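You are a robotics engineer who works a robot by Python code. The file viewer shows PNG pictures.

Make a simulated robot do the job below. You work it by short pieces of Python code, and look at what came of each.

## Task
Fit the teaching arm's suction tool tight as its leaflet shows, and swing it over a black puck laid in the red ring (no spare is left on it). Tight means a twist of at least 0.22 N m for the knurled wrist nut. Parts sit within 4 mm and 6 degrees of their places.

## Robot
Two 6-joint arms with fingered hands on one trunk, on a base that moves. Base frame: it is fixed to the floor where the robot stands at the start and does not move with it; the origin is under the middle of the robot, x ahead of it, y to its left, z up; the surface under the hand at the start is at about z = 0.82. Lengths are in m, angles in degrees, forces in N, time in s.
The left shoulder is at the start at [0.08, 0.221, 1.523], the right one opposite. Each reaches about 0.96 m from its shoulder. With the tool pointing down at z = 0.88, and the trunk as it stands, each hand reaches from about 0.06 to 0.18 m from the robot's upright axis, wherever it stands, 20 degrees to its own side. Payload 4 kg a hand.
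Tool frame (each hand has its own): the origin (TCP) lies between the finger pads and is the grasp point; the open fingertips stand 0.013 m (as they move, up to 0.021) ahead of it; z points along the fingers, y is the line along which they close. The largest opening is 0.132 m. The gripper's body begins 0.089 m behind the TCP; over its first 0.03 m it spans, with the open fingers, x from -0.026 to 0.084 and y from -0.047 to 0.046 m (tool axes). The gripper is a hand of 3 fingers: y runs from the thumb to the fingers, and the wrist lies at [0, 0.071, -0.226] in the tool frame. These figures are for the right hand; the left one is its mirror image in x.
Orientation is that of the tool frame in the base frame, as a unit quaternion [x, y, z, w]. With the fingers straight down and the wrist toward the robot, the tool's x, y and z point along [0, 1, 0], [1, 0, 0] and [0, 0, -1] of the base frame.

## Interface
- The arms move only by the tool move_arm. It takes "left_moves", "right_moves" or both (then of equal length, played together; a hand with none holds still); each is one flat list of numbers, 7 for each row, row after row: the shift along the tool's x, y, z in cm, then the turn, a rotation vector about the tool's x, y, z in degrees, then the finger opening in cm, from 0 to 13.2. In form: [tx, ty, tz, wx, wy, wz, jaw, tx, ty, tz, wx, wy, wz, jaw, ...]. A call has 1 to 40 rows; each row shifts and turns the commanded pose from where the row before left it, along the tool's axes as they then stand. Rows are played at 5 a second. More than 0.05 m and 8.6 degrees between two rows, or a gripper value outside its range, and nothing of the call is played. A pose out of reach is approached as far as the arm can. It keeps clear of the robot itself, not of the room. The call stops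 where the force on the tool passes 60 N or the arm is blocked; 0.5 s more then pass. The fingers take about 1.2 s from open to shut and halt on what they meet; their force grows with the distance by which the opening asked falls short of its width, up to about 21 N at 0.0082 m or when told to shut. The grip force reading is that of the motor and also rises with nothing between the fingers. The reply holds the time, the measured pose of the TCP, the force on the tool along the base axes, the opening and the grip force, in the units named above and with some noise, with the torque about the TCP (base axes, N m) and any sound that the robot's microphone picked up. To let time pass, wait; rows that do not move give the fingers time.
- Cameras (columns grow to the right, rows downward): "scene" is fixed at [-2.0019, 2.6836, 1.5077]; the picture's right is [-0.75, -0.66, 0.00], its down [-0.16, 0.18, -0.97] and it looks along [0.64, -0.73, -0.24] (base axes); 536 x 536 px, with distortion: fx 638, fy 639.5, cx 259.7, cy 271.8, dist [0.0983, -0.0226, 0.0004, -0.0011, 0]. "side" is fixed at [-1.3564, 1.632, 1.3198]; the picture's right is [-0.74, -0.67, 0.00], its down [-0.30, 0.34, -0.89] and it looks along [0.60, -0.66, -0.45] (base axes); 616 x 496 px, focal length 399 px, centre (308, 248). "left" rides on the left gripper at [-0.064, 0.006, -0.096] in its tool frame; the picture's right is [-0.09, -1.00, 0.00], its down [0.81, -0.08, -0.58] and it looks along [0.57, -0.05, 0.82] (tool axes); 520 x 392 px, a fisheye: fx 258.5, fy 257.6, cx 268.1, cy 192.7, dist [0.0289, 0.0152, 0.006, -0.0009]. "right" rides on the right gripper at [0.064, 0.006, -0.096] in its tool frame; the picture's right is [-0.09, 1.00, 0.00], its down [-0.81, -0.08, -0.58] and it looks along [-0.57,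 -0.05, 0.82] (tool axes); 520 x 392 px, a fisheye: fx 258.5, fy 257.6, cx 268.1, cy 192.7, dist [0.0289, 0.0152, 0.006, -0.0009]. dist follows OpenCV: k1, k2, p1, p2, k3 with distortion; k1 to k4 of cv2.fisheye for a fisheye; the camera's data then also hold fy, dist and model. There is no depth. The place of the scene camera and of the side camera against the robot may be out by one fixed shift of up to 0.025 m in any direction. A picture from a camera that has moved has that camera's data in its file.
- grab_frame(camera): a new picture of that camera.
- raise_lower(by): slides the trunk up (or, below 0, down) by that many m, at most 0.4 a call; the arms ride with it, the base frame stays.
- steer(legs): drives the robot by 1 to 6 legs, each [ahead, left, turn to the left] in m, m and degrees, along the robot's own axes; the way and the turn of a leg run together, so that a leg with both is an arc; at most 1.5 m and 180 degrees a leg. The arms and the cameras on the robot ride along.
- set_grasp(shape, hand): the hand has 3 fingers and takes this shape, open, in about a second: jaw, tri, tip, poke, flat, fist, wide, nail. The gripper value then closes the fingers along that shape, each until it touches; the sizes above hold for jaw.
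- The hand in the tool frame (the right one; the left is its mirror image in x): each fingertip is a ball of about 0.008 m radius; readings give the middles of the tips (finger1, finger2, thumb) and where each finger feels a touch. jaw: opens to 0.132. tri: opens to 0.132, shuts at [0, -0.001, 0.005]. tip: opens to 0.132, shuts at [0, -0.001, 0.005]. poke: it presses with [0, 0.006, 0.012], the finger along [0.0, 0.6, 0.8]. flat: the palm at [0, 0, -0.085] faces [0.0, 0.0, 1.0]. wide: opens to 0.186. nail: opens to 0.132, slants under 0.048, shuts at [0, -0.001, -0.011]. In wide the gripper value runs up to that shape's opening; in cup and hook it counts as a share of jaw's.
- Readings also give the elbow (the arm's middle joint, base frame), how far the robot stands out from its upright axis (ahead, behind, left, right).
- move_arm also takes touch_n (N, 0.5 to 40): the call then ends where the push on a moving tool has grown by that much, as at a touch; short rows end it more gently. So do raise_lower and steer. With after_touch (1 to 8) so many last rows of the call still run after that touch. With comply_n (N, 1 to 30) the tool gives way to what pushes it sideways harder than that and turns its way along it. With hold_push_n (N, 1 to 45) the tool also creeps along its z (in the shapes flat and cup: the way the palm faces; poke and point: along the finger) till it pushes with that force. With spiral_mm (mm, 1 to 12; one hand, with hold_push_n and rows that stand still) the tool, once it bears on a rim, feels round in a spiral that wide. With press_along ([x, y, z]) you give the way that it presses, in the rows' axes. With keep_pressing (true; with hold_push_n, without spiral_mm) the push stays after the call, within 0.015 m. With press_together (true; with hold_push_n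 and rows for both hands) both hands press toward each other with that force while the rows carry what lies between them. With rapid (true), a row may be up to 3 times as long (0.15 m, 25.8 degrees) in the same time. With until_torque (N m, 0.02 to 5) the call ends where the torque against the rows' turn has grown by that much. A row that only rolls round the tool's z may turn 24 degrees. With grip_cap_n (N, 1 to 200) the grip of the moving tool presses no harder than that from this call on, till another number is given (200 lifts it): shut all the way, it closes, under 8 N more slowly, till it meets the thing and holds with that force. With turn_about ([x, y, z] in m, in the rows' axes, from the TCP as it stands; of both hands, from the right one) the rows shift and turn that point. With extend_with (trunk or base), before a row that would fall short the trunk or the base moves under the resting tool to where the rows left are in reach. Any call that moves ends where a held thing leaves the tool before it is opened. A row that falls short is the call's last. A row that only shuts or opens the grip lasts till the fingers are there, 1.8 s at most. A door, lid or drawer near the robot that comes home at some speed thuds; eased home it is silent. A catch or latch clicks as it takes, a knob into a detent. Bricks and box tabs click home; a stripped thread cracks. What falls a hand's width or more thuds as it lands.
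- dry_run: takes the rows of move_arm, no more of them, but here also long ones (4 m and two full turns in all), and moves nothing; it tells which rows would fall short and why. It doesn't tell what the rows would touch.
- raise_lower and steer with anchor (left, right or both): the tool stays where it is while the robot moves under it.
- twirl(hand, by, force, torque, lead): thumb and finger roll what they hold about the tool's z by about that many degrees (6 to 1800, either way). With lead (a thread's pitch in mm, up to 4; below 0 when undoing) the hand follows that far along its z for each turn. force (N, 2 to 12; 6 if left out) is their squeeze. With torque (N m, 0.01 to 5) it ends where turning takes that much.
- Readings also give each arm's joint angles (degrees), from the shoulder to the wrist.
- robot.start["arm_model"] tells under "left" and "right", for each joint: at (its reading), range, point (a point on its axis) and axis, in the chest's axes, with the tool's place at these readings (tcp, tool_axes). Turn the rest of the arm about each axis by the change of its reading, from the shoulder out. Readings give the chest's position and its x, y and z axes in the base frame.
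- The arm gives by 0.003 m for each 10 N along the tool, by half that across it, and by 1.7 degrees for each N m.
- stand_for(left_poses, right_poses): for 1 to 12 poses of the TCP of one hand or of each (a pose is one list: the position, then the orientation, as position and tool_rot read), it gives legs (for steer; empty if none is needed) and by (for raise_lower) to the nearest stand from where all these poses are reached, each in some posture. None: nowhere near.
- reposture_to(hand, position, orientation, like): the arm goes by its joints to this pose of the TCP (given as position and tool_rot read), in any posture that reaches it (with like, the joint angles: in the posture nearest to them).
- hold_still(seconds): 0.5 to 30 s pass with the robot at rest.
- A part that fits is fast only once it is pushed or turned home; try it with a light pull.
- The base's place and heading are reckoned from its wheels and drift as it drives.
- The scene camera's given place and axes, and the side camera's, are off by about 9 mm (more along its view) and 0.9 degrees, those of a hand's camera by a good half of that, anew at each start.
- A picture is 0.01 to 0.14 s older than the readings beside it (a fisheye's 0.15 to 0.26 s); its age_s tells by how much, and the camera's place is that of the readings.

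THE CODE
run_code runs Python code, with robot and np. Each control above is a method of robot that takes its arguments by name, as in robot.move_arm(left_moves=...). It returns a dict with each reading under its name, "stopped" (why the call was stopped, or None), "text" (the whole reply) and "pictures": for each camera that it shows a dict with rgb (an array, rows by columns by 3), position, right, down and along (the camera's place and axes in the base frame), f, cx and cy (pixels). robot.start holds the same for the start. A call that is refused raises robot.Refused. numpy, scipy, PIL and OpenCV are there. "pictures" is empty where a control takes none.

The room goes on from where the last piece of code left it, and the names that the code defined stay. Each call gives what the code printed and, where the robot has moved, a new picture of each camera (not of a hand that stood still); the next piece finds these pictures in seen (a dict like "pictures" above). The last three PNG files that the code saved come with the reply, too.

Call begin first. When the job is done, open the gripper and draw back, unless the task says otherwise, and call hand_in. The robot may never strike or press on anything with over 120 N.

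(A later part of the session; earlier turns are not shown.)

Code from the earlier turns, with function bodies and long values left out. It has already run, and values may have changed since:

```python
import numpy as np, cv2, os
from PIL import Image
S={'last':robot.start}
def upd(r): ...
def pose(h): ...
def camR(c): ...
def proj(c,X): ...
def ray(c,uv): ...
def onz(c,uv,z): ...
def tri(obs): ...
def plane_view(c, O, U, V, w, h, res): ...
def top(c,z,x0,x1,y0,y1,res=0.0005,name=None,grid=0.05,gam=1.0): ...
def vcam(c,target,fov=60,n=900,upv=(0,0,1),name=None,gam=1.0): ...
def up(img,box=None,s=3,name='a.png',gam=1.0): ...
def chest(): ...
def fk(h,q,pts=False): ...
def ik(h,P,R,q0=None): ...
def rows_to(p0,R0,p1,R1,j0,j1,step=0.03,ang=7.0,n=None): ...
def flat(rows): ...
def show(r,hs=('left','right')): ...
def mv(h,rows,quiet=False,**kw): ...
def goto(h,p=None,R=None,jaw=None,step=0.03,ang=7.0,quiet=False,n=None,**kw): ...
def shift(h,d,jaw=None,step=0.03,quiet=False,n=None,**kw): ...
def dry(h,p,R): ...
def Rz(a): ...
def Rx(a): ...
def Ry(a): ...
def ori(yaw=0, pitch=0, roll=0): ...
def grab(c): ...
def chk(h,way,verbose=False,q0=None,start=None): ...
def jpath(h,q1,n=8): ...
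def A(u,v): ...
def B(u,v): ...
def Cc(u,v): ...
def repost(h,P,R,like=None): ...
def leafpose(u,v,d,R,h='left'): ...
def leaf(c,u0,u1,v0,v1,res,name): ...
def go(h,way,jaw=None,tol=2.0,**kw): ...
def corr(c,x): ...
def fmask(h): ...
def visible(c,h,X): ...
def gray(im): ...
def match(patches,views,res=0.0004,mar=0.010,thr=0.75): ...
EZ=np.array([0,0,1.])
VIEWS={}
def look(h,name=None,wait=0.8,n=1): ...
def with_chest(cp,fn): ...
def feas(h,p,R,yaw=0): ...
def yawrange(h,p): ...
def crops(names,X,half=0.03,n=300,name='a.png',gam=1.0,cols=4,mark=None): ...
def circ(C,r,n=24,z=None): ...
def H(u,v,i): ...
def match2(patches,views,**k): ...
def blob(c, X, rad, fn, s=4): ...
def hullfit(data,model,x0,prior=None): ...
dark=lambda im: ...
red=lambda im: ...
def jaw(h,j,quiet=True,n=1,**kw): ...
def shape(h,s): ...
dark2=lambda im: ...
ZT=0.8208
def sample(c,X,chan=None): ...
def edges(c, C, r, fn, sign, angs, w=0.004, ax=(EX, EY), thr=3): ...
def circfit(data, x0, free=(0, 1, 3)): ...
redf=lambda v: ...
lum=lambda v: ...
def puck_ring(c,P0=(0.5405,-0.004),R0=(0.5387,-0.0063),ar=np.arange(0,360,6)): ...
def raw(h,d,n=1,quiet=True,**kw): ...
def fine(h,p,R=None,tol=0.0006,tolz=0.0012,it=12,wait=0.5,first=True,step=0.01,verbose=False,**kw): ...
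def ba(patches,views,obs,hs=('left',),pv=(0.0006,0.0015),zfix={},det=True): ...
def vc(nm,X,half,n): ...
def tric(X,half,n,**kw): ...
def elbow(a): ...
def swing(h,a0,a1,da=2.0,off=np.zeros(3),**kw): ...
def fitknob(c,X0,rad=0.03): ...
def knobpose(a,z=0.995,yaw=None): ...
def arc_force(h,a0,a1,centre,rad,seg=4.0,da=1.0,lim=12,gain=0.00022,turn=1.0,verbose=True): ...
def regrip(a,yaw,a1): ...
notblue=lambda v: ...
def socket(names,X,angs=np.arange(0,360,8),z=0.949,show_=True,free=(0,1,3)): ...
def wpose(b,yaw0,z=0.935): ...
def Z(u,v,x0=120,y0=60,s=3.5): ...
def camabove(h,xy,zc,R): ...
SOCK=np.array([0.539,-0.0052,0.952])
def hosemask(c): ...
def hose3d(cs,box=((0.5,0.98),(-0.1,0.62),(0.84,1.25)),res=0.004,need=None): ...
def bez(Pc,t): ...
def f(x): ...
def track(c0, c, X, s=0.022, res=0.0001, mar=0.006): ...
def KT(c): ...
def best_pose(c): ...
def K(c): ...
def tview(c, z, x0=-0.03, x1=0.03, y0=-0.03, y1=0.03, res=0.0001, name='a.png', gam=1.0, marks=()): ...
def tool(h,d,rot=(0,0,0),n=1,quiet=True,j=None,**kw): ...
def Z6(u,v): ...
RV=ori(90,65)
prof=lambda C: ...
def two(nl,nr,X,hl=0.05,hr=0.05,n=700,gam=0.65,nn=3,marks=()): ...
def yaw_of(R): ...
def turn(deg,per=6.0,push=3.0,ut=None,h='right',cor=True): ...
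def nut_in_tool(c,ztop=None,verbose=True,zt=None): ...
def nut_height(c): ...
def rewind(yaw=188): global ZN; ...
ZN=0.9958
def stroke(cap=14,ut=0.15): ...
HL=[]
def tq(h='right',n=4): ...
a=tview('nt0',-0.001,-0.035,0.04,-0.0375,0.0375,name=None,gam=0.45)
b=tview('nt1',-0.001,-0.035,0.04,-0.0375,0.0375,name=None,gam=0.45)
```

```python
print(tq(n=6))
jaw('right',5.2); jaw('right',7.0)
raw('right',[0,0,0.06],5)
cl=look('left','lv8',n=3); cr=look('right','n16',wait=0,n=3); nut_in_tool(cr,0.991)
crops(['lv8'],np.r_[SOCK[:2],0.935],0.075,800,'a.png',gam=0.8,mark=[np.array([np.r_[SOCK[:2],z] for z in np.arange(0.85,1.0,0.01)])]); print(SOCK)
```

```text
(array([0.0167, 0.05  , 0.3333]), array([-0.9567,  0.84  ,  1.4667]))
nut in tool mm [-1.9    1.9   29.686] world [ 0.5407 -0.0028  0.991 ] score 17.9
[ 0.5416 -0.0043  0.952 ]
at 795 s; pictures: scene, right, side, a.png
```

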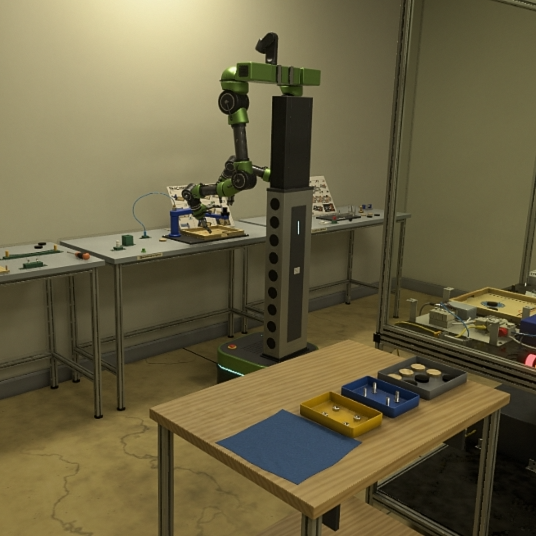

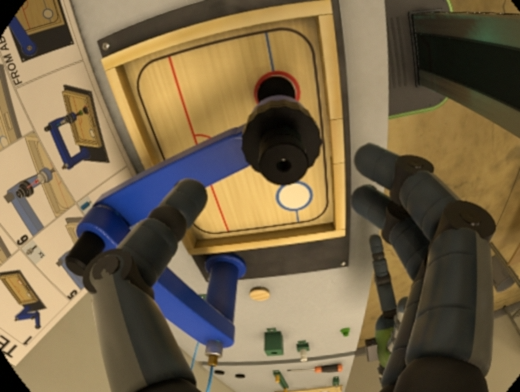

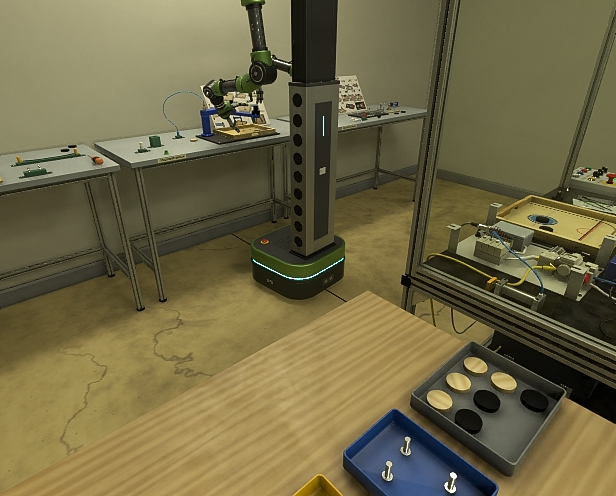

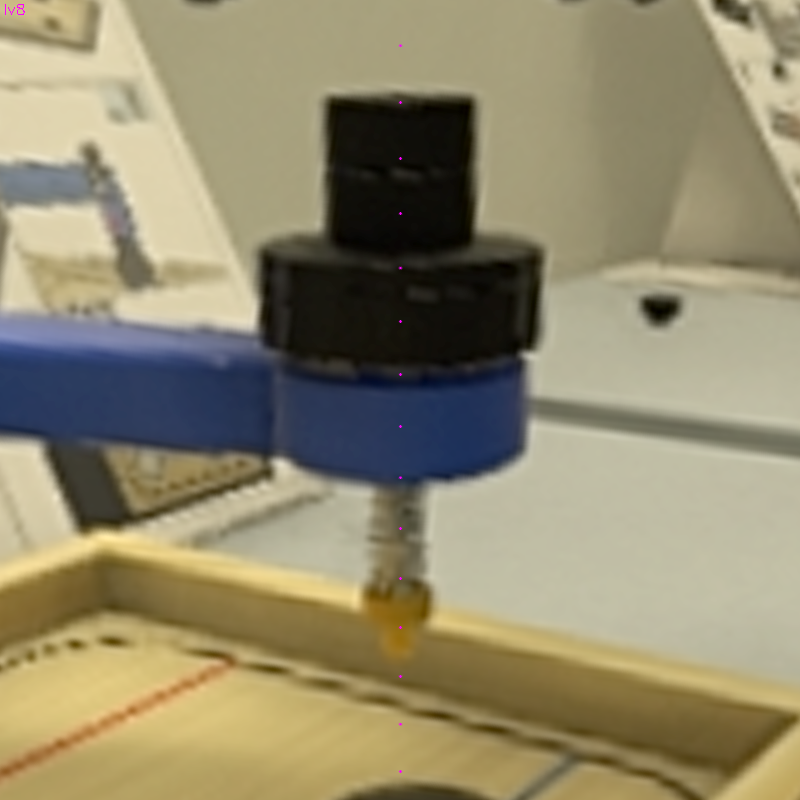

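```python
way=[([0.53,-0.12,1.04],ori(140,0)),([0.47,-0.25,1.0],ori(105,30)),([0.46,-0.24,0.98],RV)]
go('right',way,jaw=13.2,quiet=True)
CUP=np.array([0.5165,0.624,0.839])
def Rc(yaw,phi): return ori(yaw,0)@Ry(phi)
for y in(-70,-90,-110,-130):
    print(y,ik('left',np.r_[CUP[:2],0.84],Rc(y,27),[30,20,0,60,-30,-50,-110]),ik('left',np.r_[SOCK[:2],0.885],Rc(y,27),[-40,10,0,80,-30,-80,-70]))
wayL=[([0.46,0.30,1.0],ori(-100,35)),([0.46,0.50,0.97],ori(-90,0)),([0.46,0.60,0.90],Rc(-80,25)),([0.47,0.615,0.855],Rc(-80,40))]
print(chk('left',wayL))
```

```text
-70 (array([ 41.3,  -1.7,   0. ,  71. , -47. , -40.3, -72.5]), 0.0) (array([ -56.2,   24.1,    0. ,   44.4,  -30.5, -104.6,   -2.1]), 0.0)
-90 (array([  48.7,   -1.7,    0. ,   70.9,  -22.7,  -24.8, -112.1]), 0.0) (array([-57.2,  14.9,   0. ,  58.4, -40.2, -98. , -19.7]), 0.0)
-110 (array([  54.9,    1.5,    0. ,   67.5,   23. ,  -24.8, -172. ]), 1.0) (array([-56.3,   7.2,   0. ,  68.7, -46.4, -86. , -36.1]), 0.0)
-130 (array([  50.7,    3.9,    0. ,   68.2,   13.9,  -31.9, -172. ]), 44.0) (array([-53.1,   1. ,   0. ,  76.1, -48.4, -70. , -52.6]), 0.0)
[([13.6, -14.4, 0.0, 114.8, -4.7, -98.5, -114.5], 0), ([25.4, -13.3, 0.0, 108.9, -36.3, -78.5, -113.7], 0), ([48.9, -13.4, 0.0, 93.7, -27.4, -40.2, -105.2], 0), ([56.3, -11.5, 0.0, 78.1, -21.6, -13.7, -102.9], 0)]
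at 801 s; pictures: scene, right, side
```

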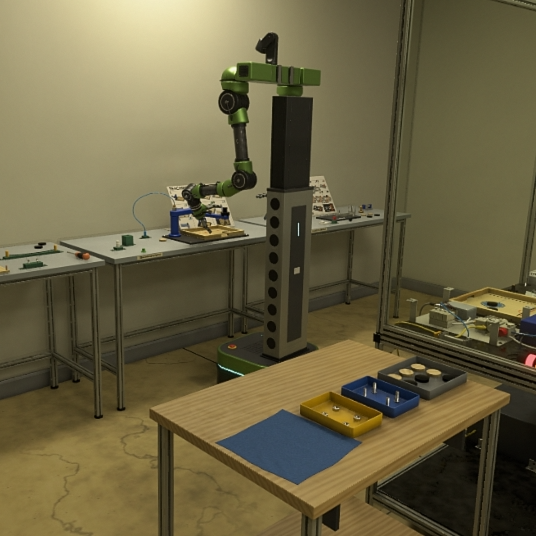

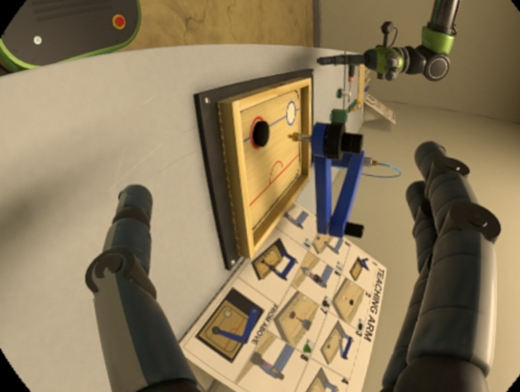

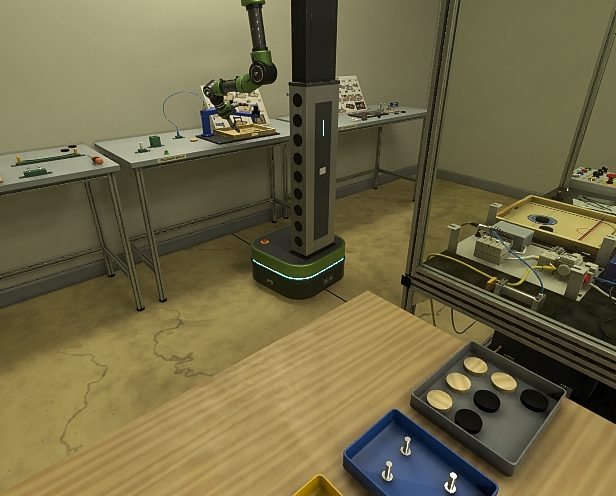

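```python
wayL=[([0.46,0.30,1.0],ori(-100,35)),([0.46,0.50,0.97],ori(-85,0)),([0.47,0.59,0.90],Rc(-65,22)),([0.495,0.612,0.852],Rc(-62,40))]
print(chk('left',wayL))
go('left',wayL[:3],quiet=True); look('left','c1',n=3)
go('left',wayL[3],quiet=True,step=0.015); c=look('left','c2',n=4); show(S['last'],('left',))
def sideview(nm,X,w=0.04,z0=0.815,z1=0.85,res=0.00005,name=None,gam=0.7,stepz=0.002):
    k=K(nm); a=np.r_[X[:2],0]-k['position']; a[2]=0; a/=np.linalg.norm(a); rgt=np.cross(a,EZ)
    im=plane_view(k,np.r_[X[:2],z1]-rgt*w/2,rgt,-EZ,w,z1-z0,res); im=(255*(im/255.)**gam).astype(np.uint8)
    for z in np.arange(np.ceil(z0/stepz)*stepz,z1,stepz):
        v=int(round((z1-z)/res)); cv2.putText(im,'%.0f'%(z*1000),(2,v+4),0,0.35,(255,0,255),1)
        for u in np.arange(-np.floor(w/2/0.005)*0.005,w/2,0.005): cv2.drawMarker(im,(int(round((u+w/2)/res)),v),(255,0,255),cv2.MARKER_CROSS,7 if abs(u)<1e-6 else 3,1)
    if name: Image.fromarray(im).save(name)
    return im
a=sideview('c2',CUP); b=sideview('c1',CUP,z0=0.81,z1=0.845); Image.fromarray(np.hstack([a,b])).save('a.png'); print(K('c2')['position'],K('c1')['position'])
```

```text
[([13.6, -14.4, 0.0, 114.8, -4.7, -98.5, -114.5], 0), ([25.0, -12.5, 0.0, 108.2, -37.6, -81.8, -109.3], 0), ([39.3, -11.3, 0.0, 92.6, -41.0, -57.4, -81.1], 0), ([41.0, -9.6, 0.0, 75.8, -61.0, -36.1, -46.3], 0)]
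t=808.9 stopped=None
 left p=[0.4922, 0.617, 0.8534] q=[0.912, 0.227, 0.331, -0.083] F=[0.0, 0.2, -0.1] T=[0.0, 0.01, 0.02] open=0.1309 grip=0.0 J=[42.7, -10.0, 0.0, 76.9, -59.8, -35.0, -48.5]
 extra: {'left_mean force': [-0.16, -0.12, -0.15], 'right_mean force': [-0.26, 0.06, 0.31]}
Traceback (most recent call last):
  File "code106", line 14, in <module>
    a=sideview('c2',CUP); b=sideview('c1',CUP,z0=0.81,z1=0.845); Image.fromarray(np.hstack([a,b])).save('a.png'); print(K('c2')['position'],K('c1')['position'])
                                                                                 ~~~~~~~~~^^^^^^^
ValueError: all the input array dimensions except for the concatenation axis must match exactly, but along dimension 0, the array at index 0 has size 700 and the array at index 1 has size 699
at 809 s; pictures: scene, left, side
```

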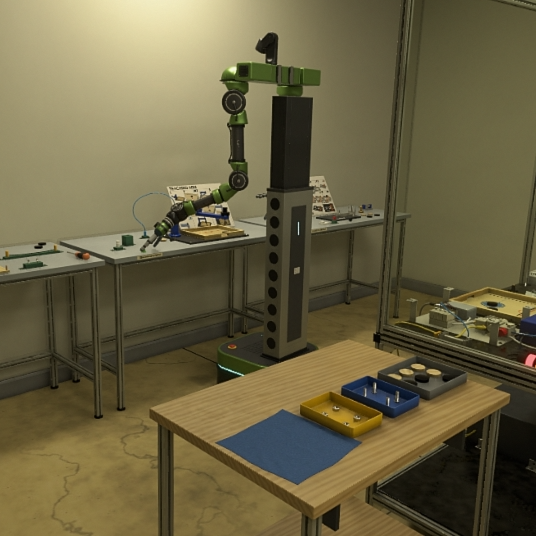

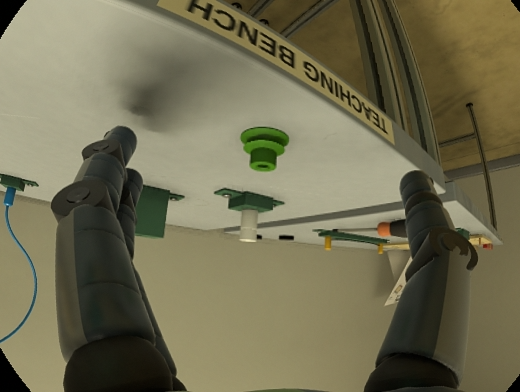

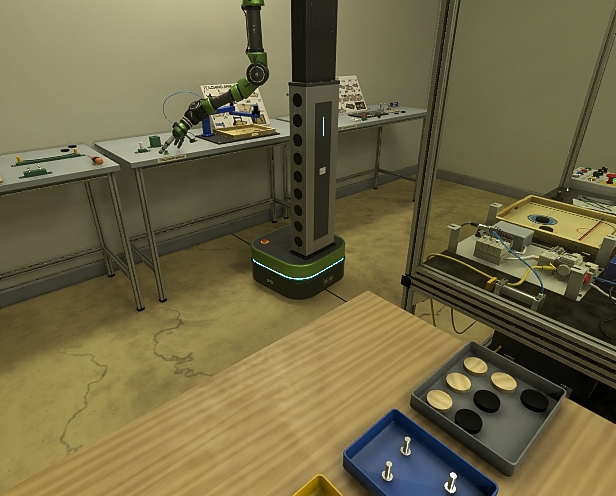

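```python
def hs(ims,name='a.png'):
    hmin=min(i.shape[0] for i in ims); Image.fromarray(np.hstack([i[:hmin] for i in ims])).save(name)
a=sideview('c2',CUP,z0=0.812,z1=0.85); b=sideview('c1',CUP,z0=0.805,z1=0.85); hs([a,b]); print(K('c2')['position'],K('c1')['position'])
```

```text
[0.3995 0.5576 0.8895] [0.3864 0.541  0.9678]
at 809 s; pictures: a.png
```

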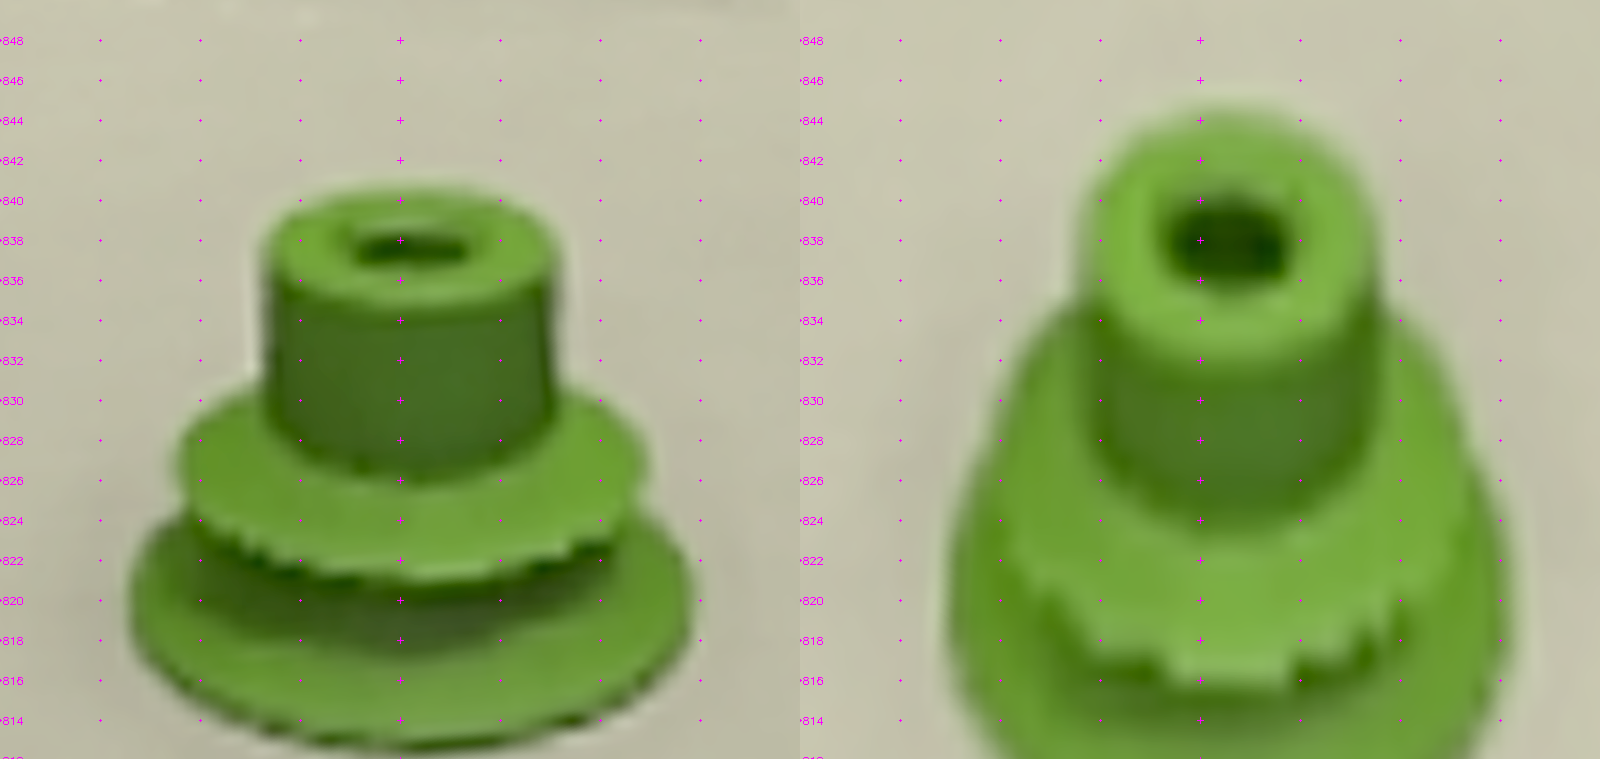

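```python
YC=-65; Rcup=Rc(YC,24); fwd=ori(YC,0)[:,0]; side=ori(YC,0)[:,1]
CUP=np.array([0.5169,0.6232,0.839]); G=np.array([0,0.0015,0.005])
pg=np.r_[CUP[:2],0.835]-0.003*fwd-Rcup@G; print(pg)
go('left',[([0.485,0.605,0.88],Rc(YC,30)),(pg+[0,0,0.03],Rcup)],jaw=4.6,quiet=True)
r=goto('left',pg+[0,0,0.005],Rcup,step=0.006,touch_n=3,quiet=True)
r=raw('left',[0,0,-0.010],10,touch_n=2.5,quiet=False)
c=look('left','c3',n=3); show(S['last'],('left',)); print(S['last']['left_fingertips'],best_pose(c)[0])
p,R=best_pose(c)
crops(['c3'],np.r_[CUP[:2],0.832],0.04,900,'a.png',gam=0.7,mark=[circ(CUP,0.0075),circ(CUP,0.014,z=0.8213)]+[(p+R@np.array(t))[None] for t in S['last']['left_fingertips']])
```

```text
[0.5117 0.6224 0.8396]
t=814.1 stopped=stopped in row 5 (left hand): the force on the tool changed by as much as was asked; the commanded pose now lies on the row's line, as far along as the tool got
 left p=[0.5119, 0.6219, 0.8403] q=[0.956, 0.21, 0.2, -0.044] F=[0.6, -0.4, 2.2] T=[-0.06, 0.0, 0.04] open=0.0463 grip=0.1 J=[39.7, -1.2, 0.0, 71.9, -46.8, -48.0, -70.9]
 extra: {'left_touch': [[-0.0162, 0.0312, 0.0139], None, None], "left joints allow a turn about the tool's z of": [50.0, -290.0], 'stopped in row 5 (left hand)': "the force on the tool changed by as much as was asked; the commanded pose now lies on the row's line, as far along as the tool got"}
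t=814.9 stopped=None
 left p=[0.5116, 0.6218, 0.8402] q=[0.956, 0.21, 0.2, -0.045] F=[0.0, 0.4, 1.1] T=[-0.04, 0.01, 0.0] open=0.0461 grip=0.0 J=[39.7, -1.2, 0.0, 71.9, -46.9, -48.0, -70.8]
 extra: {'left_mean force': [0.06, -0.09, 0.82], 'left_touch': [[-0.0166, 0.0312, 0.015], None, None], 'right_mean force': [-0.06, -0.06, -0.09]}
[[-0.0122, 0.0306, 0.0051], [0.0117, 0.0302, 0.005], [0.0006, -0.032, 0.004]] [0.5115 0.6219 0.8401]
at 815 s; pictures: scene, left, side, a.png
```

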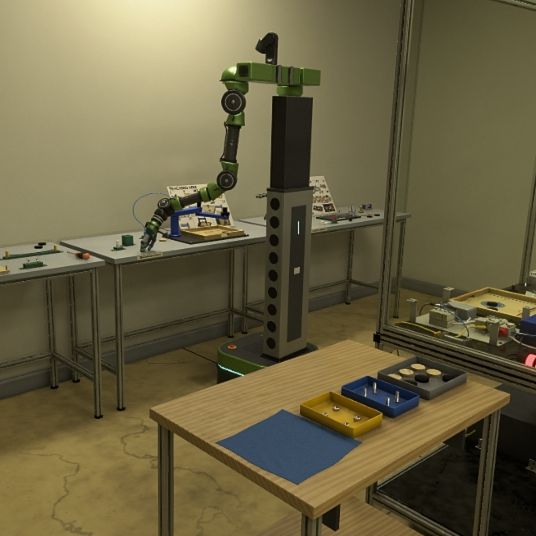

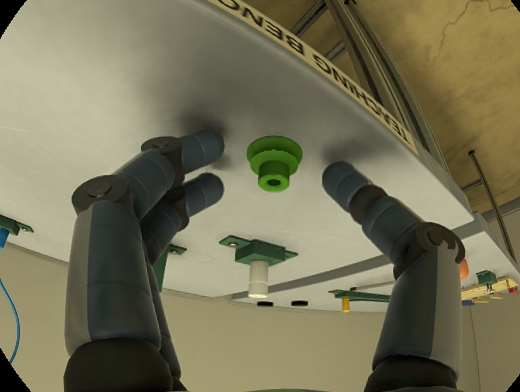

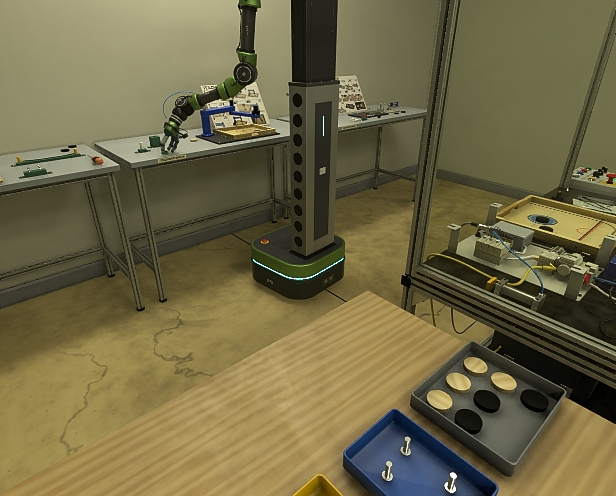

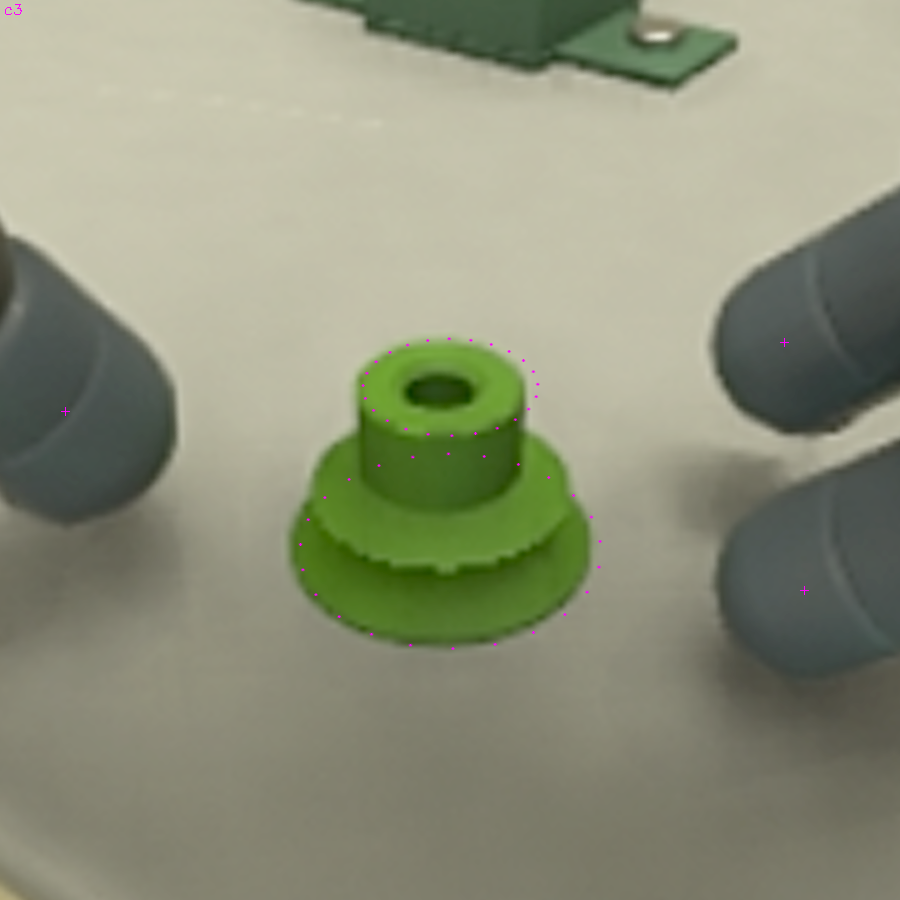

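```python
tool('left',[0,-0.0006,0])
jaw('left',3.2,grip_cap_n=5)
r=jaw('left',0,quiet=False,grip_cap_n=5); print(r['left_fingertips'])
c=look('left','c4',n=3); show(S['last'],('left',)); p,R=best_pose(c)
def touches(h='left',n=4):
    T=[]
    for i in range(n):
        r=upd(robot.hold_still(seconds=0.5)); t=r.get(h+'_touch') or [None]*3; T.append([x if x is not None else [np.nan]*3 for x in t])
    return np.nanmean(np.array(T,float),0)
Tc=touches(); print(Tc*1000); print('world',[(p+R@t) for t in Tc])
crops(['c4'],np.r_[CUP[:2],0.832],0.04,900,'a.png',gam=0.7,mark=[circ(CUP,0.0075),circ(CUP,0.014,z=0.8213)]+[(p+R@np.array(t))[None] for t in Tc if not np.isnan(t[0])])
```

```text
t=817.9 stopped=None
 left p=[0.5123, 0.6214, 0.8411] q=[0.956, 0.21, 0.2, -0.045] F=[0.2, 0.2, 1.0] T=[-0.03, 0.03, 0.0] open=0.009 grip=4.9 J=[39.7, -1.2, 0.0, 71.9, -46.9, -48.0, -70.8]
 extra: {'left_mean force': [0.03, -0.2, 0.48], 'left_touch': [[-0.0066, 0.0087, 0.0144], [0.0093, 0.007, 0.0057], [0.0031, -0.0072, 0.0042]], 'right_mean force': [0.11, -0.2, 0.09], "left joints allow a turn about the tool's z of": [50.0, -290.0]}
[[-0.0117, 0.0106, 0.0052], [0.0111, 0.0118, 0.0047], [0.0004, -0.0136, 0.0035]]
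t=818.7 stopped=None
 left p=[0.5123, 0.6216, 0.8411] q=[0.956, 0.21, 0.2, -0.045] F=[-0.5, -0.6, 0.9] T=[-0.02, 0.0, 0.0] open=0.0093 grip=4.2 J=[39.7, -1.2, 0.0, 71.9, -46.9, -48.0, -70.8]
 extra: {'left_mean force': [-0.03, -0.45, 1.04], 'left_touch': [[-0.0066, 0.0096, 0.0136], [0.008, 0.0053, 0.0062], [0.0029, -0.0074, 0.0051]], 'right_mean force': [-0.07, -0.05, 0.2]}
[[-7.3    9.05  13.925]
 [ 8.825  5.925  6.225]
 [ 2.875 -6.925  5.125]]
world [array([0.5147, 0.6132, 0.8248]), array([0.524 , 0.6209, 0.8383]), array([0.5132, 0.6301, 0.837 ])]
at 821 s; pictures: scene, left, side, a.png
```

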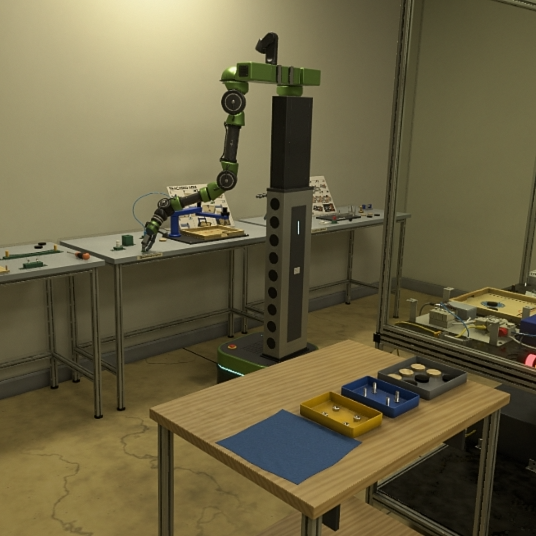

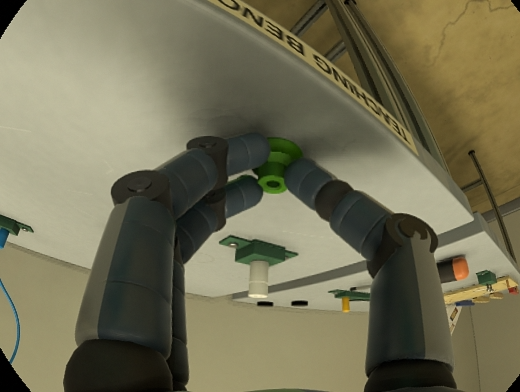

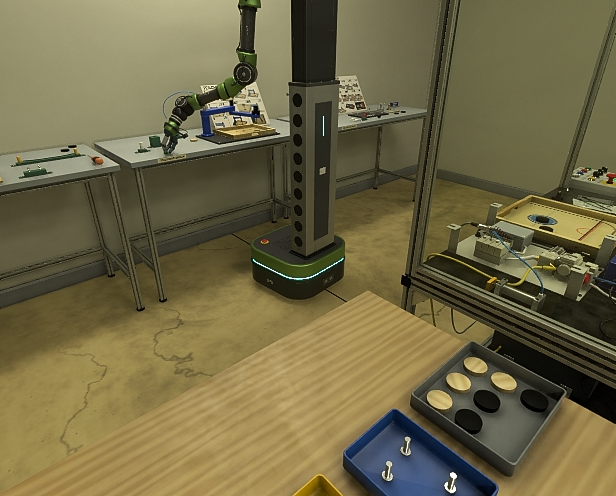

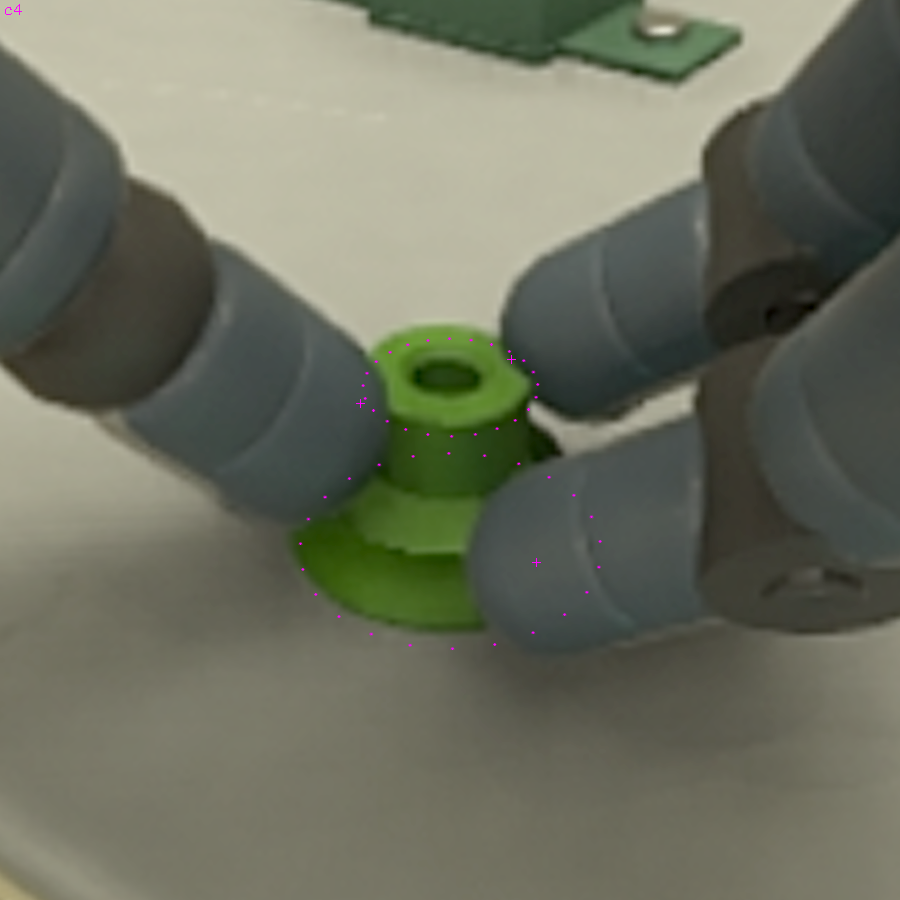

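```python
r=jaw('left',0,grip_cap_n=10); print(r['left_opening'],r['left_grip_force'])
c=look('left','c5',n=2)
r=raw('left',[0,0,0.005],4,quiet=False)
c=look('left','c6',n=3); Tc=touches(); print(Tc*1000,S['last']['left_opening'],S['last']['left_grip_force'])
hs([up(VIEWS[n],(230,125,320,215),6,None,gam=0.7)[::-1,::-1] for n in('c4','c5','c6')])
```

```text
0.0092 8.7
t=823.7 stopped=None
 left p=[0.5128, 0.624, 0.8451] q=[0.956, 0.21, 0.201, -0.045] F=[-0.6, 0.2, 2.4] T=[-0.02, -0.04, 0.01] open=0.0058 grip=7.3 J=[39.7, -1.5, 0.0, 73.2, -46.2, -48.7, -71.8]
 extra: {'left_touch': [[-0.01, 0.0023, 0.0104], [0.0078, 0.009, 0.0126], [0.0031, -0.0033, 0.0058]], "left joints allow a turn about the tool's z of": [50.0, -290.0]}
code109:10: RuntimeWarning: Mean of empty slice
  return np.nanmean(np.array(T,float),0)
[[   nan    nan    nan]
 [ 6.875  8.975 13.15 ]
 [ 0.95  -2.225  6.3  ]] 0.0057 9.9
at 826 s; pictures: scene, left, side, a.png
```

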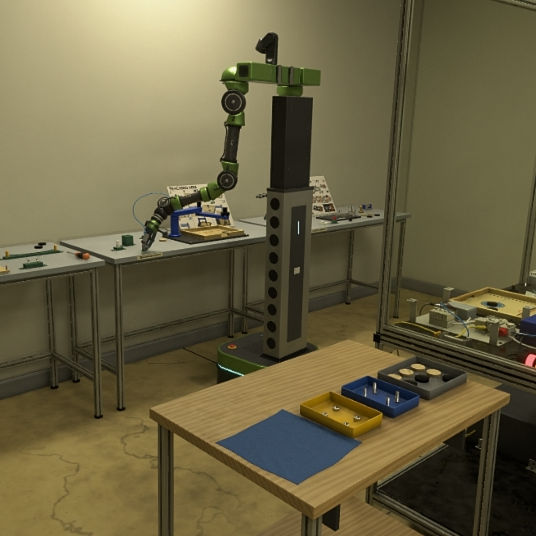

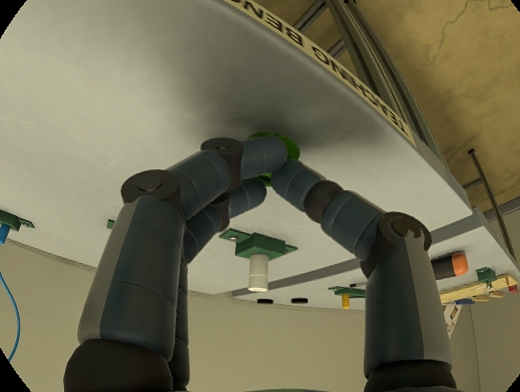

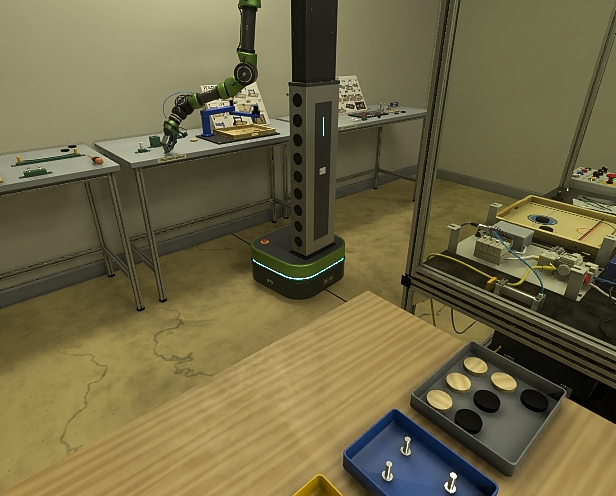

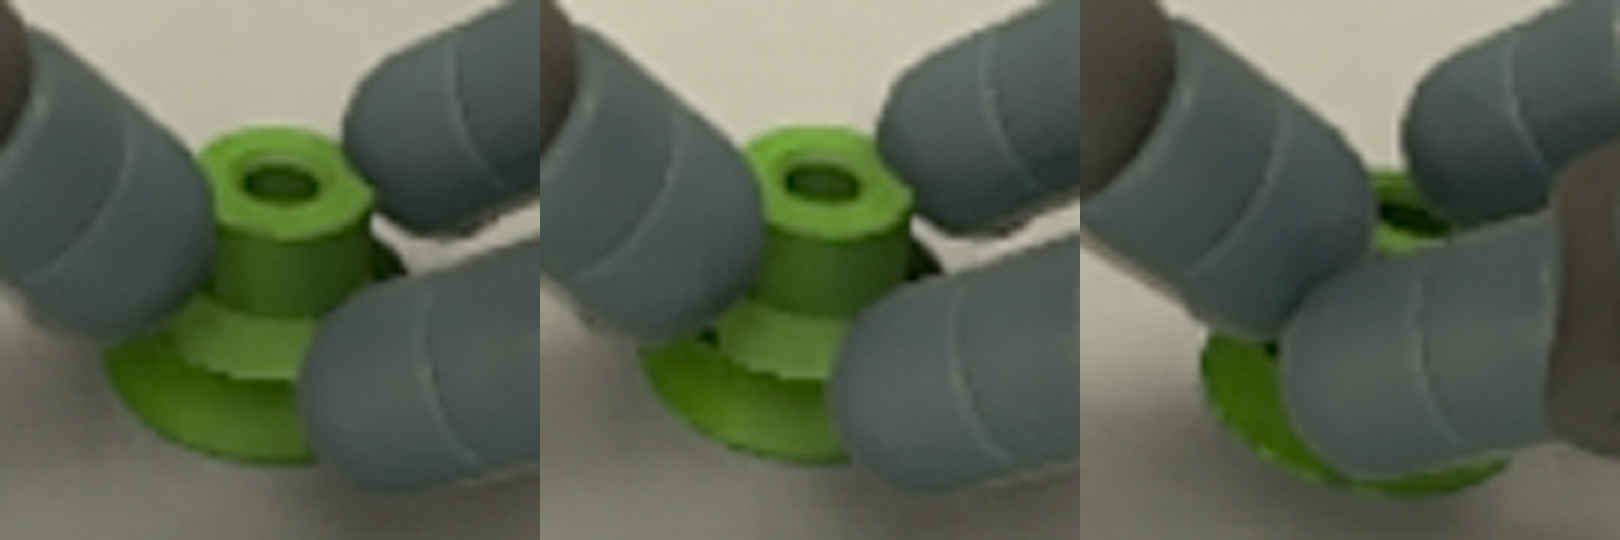

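```python
jaw('left',0,grip_cap_n=2)
jaw('left',1.6); jaw('left',2.6); jaw('left',4.6)
c=look('left','c7',n=3); p,R=best_pose(c); print(p)
crops(['c7'],np.r_[CUP[:2],0.832],0.04,900,'a.png',gam=0.7,mark=[circ(CUP,0.0075),circ(CUP,0.014,z=0.8213)])
```

```text
[0.5121 0.6228 0.8449]
at 831 s; pictures: scene, left, side, a.png
```

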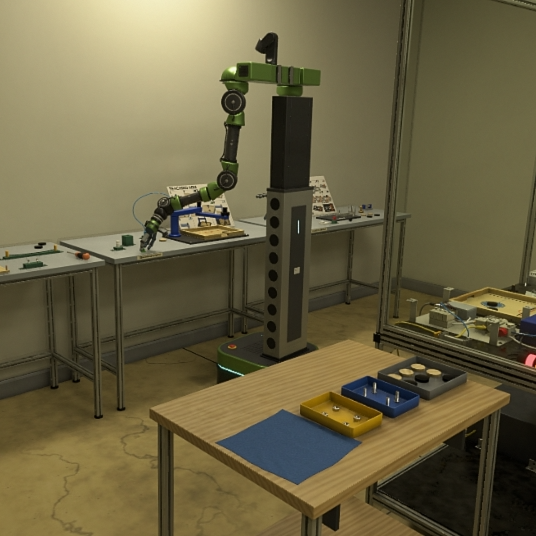

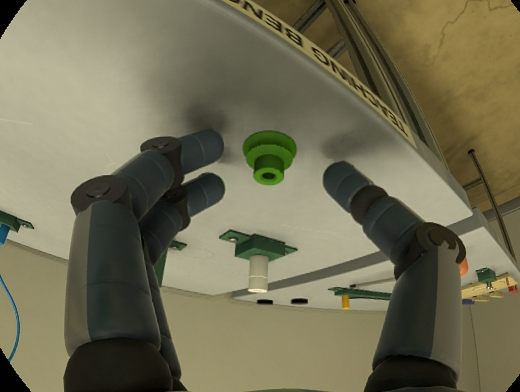

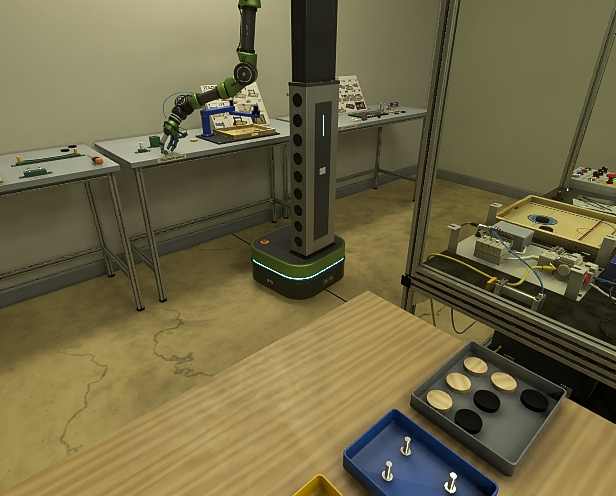

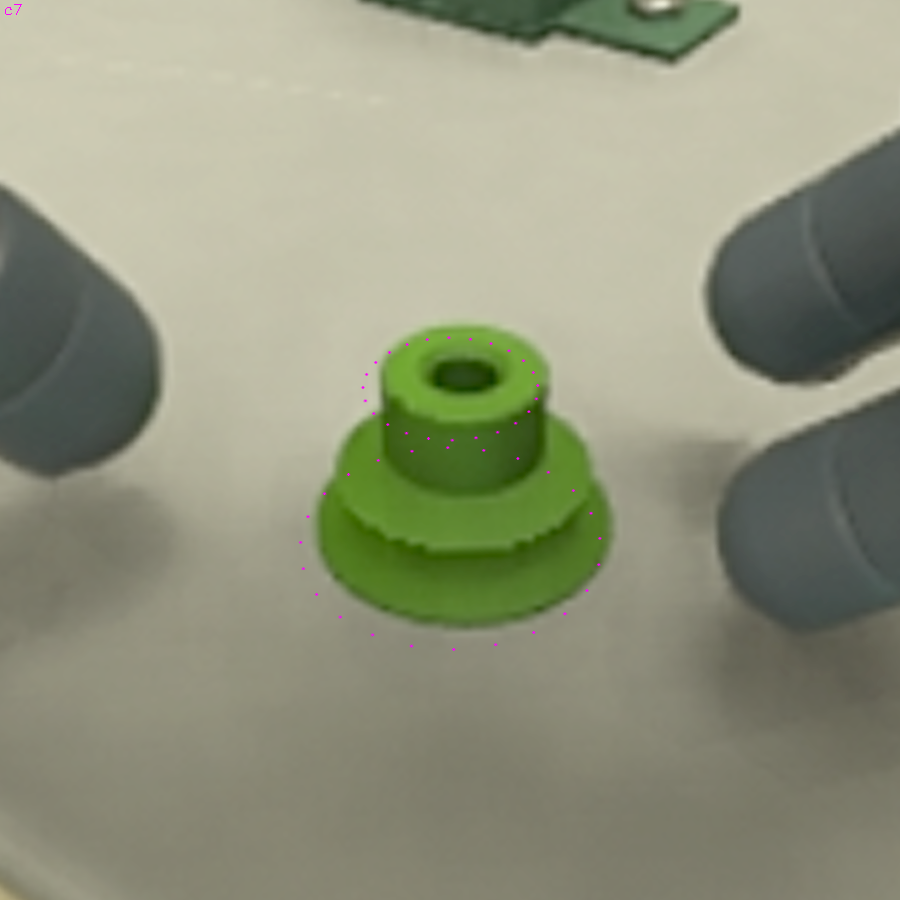

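```python
def cup_find(nm,z=ZT):
    c=K(nm); green=lambda im:(im[...,1]-im[...,2])/(im[...,1]+15)*100-42
    q=blob(c,np.r_[CUP[:2],z+0.009],0.03,green)
    x,e=hullfit([(c,q)],lambda x:np.vstack([circ([x[0],x[1],z+x[2]+0.0005],0.014,72),circ([x[0],x[1],z+x[2]+0.007],0.0117,72),circ([x[0],x[1],z+x[2]+0.018],0.0075,72)]),[*CUP[:2],0],prior=[1,1,0.0003])
    print('cup',x,e); return x
x=cup_find('c7'); CUP[:2]=x[:2]
R0=ori(-65,0)
go('left',[(pose('left')[0]+[0,0,0.03],Rcup),(np.r_[CUP[:2],0.87]-R0@[0,0.002,0],R0)],quiet=True)
look('left','c8',n=2); x=cup_find('c8'); CUP[:2]=x[:2]
goto('left',np.r_[CUP[:2],0.84]-R0@[0,0.002,0],R0,step=0.006,touch_n=3,quiet=True)
r=raw('left',[0,0,-0.008],8,touch_n=2.5,quiet=False)
raw('left',[0,0,0.001]); ims=[]
for k in range(4):
    jaw('left',3.0,grip_cap_n=2.0); r=jaw('left',0,grip_cap_n=2.0); c=look('left','cp%d'%k,n=2); Tc=touches(n=3); p,R=best_pose(c)
    print('TCP h %.1f'%((p[2]-ZT)*1000),'open',S['last']['left_opening'],'F',S['last']['left_mean force'],'\ntips',np.array(S['last']['left_fingertips']).ravel()*1000,'\ntouch',(Tc*1000).round(1).ravel())
    ims.append(up(c,(230,115,320,205),4.5,None,gam=0.7)[::-1,::-1])
    jaw('left',2.0); jaw('left',3.6); raw('left',[0,0,0.002])
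hs(ims)
```

```text
cup [ 0.5202  0.6237 -0.0005] [0.22]
cup [0.5205 0.6229 0.0003] [0.19]
t=838.5 stopped=stopped in row 8 (left hand): the force on the tool changed by as much as was asked; the commanded pose now lies on the row's line, as far along as the tool got
 left p=[0.5191, 0.6253, 0.8344] q=[0.976, 0.216, 0.0, -0.001] F=[0.7, -0.5, 0.2] T=[0.0, -0.02, 0.0] open=0.0471 grip=0.1 J=[36.3, 14.4, 0.0, 54.9, -43.3, -66.8, -84.6]
 extra: {"left joints allow a turn about the tool's z of": [60.0, -60.0], 'stopped in row 8 (left hand)': "the force on the tool changed by as much as was asked; the commanded pose now lies on the row's line, as far along as the tool got"}
TCP h 14.3 open 0.016 F [-0.24, 0.3, 0.98] 
tips [-12.   16.2   5.5  12.   15.8   5.    0.7 -16.2   4.4] 
touch [ -7.2  10.9   8.    8.2  11.7   8.    0.8 -10.4   7.9]
TCP h 17.6 open 0.0111 F [0.29, -0.49, 2.29] 
tips [-11.1  13.    4.9  12.6  12.8   4.8  -0.3 -15.4   4.1] 
touch [-7.4 10.9 13.9  7.2 11.  13.4 -0.1 -9.   8.3]
TCP h 17.8 open 0.0095 F [0.08, -0.13, 1.26] 
tips [-11.7  13.3   6.5  12.   13.8   4.9   0.2 -13.7   4.2] 
touch [-6.8 11.8 13.9  6.9 12.  14.3 -0.5 -7.   6.8]
TCP h 21.1 open 0.0048 F [-0.26, 0.03, 2.08] 
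tips [-12.3   8.9   5.3  12.5  10.3   5.7  -0.6 -13.7   4.3] 
touch [-6.1  6.9 10.3  6.5  7.2 10.1 -0.5 -6.2  5.1]
at 868 s; pictures: scene, left, side, a.png
```

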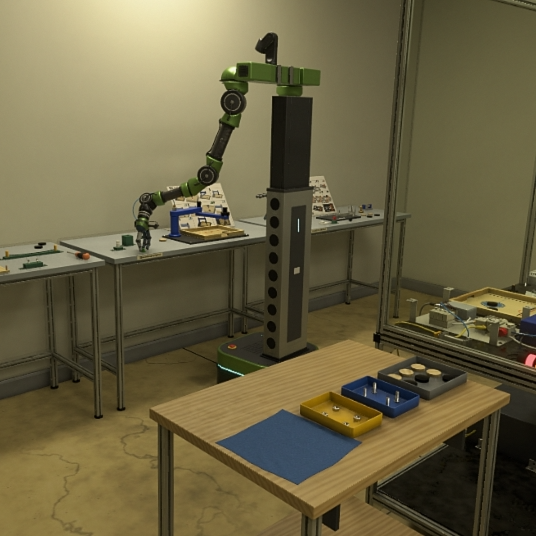

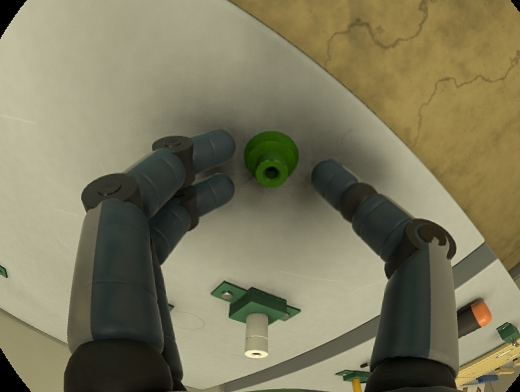

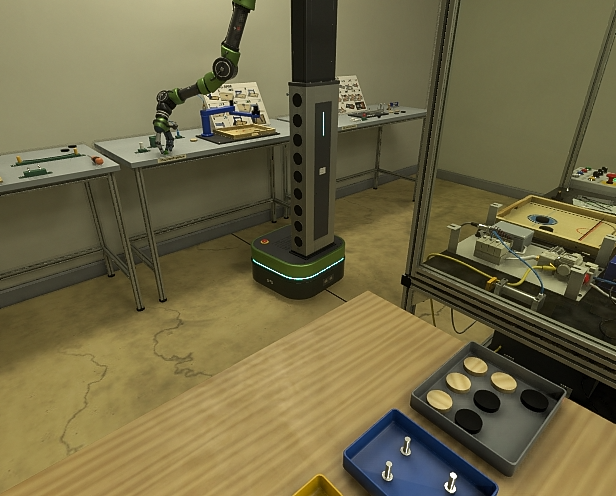

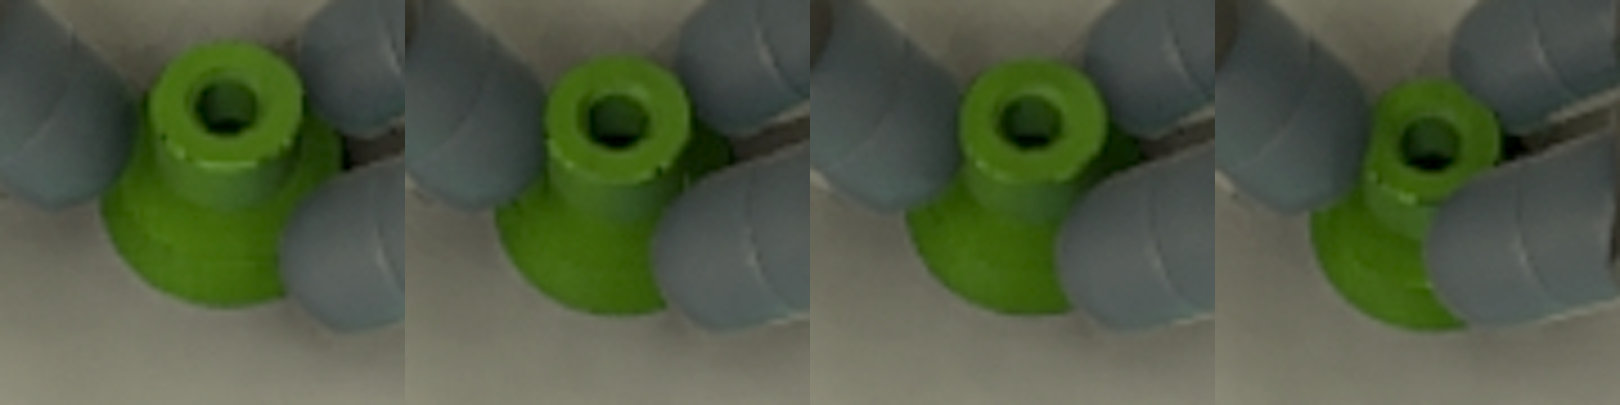

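```python
import inspect
print(pose('left'))
print(S['last']['text'])
```

```text
(array([0.5207, 0.6259, 0.8428]), array([[ 0.9058,  0.4237, -0.0004],
       [ 0.4237, -0.9058,  0.002 ],
       [ 0.0004, -0.002 , -1.    ]]))
clock: 867.9
left_position: [0.5207, 0.6259, 0.8428]
left_tool_rot: [0.976, 0.217, 0.0, -0.001]
left_ft_force: [0.5, 0.1, 0.0]
left_torque: [0.01, 0.02, -0.01]
left_opening: 0.0335
left_grip_force: 0.0
left_shape: jaw
left_fingertips: [[-0.0117, 0.0262, 0.0059], [0.012, 0.0269, 0.0055], [0.0004, -0.0268, 0.0046]]
left_joint angles: [36.4, 13.7, 0.0, 57.4, -42.8, -68.2, -86.0]
left_elbow: [0.297, 0.3748, 1.2163]
right_position: [0.4609, -0.2405, 0.979]
right_tool_rot: [0.001, 0.845, 0.535, 0.0]
right_ft_force: [0.3, 0.4, 0.8]
right_torque: [-0.02, 0.0, 0.03]
right_opening: 0.1318
right_grip_force: 0.0
right_shape: jaw
right_fingertips: [[0.0118, 0.0735, 0.0047], [-0.0115, 0.0739, 0.0045], [0.0009, -0.0746, 0.0039]]
right_joint angles: [46.9, 0.1, 0.0, 86.8, 17.3, -104.7, -134.8]
right_elbow: [0.2263, -0.1708, 1.1958]
left joints allow a turn about the tool's z of: [60.0, -80.0]
trunk travel left (down, up): [-0.824, 0.016]
robot x, y, heading: [0.1203, 0.0808, 0.4]
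stands out: [0.49, 0.29, 0.609, 0.563]
chest position: [0.1209, 0.0806, 1.5704]
chest axes: [[1.0, 0.0027, -0.0017], [-0.0027, 1.0, -0.0002], [0.0017, 0.0002, 1.0]]
at 868 s; pictures: none, as the robot has not moved
```

```python
look('left','c0',n=3)
c=VIEWS['c0']
Image.fromarray(cv2.resize(c['rgb'],None,fx=2,fy=2,interpolation=cv2.INTER_CUBIC)).save('a.png')
r=robot.grab_frame(camera='side'); Image.fromarray(cv2.resize(r['pictures']['side']['rgb'],None,fx=2,fy=2,interpolation=cv2.INTER_CUBIC)).save('b.png')
cup_find('c0')
```

```text
cup [0.5205 0.6235 0.0003] [0.18]
at 869 s; pictures: scene, side, a.png, b.png
```

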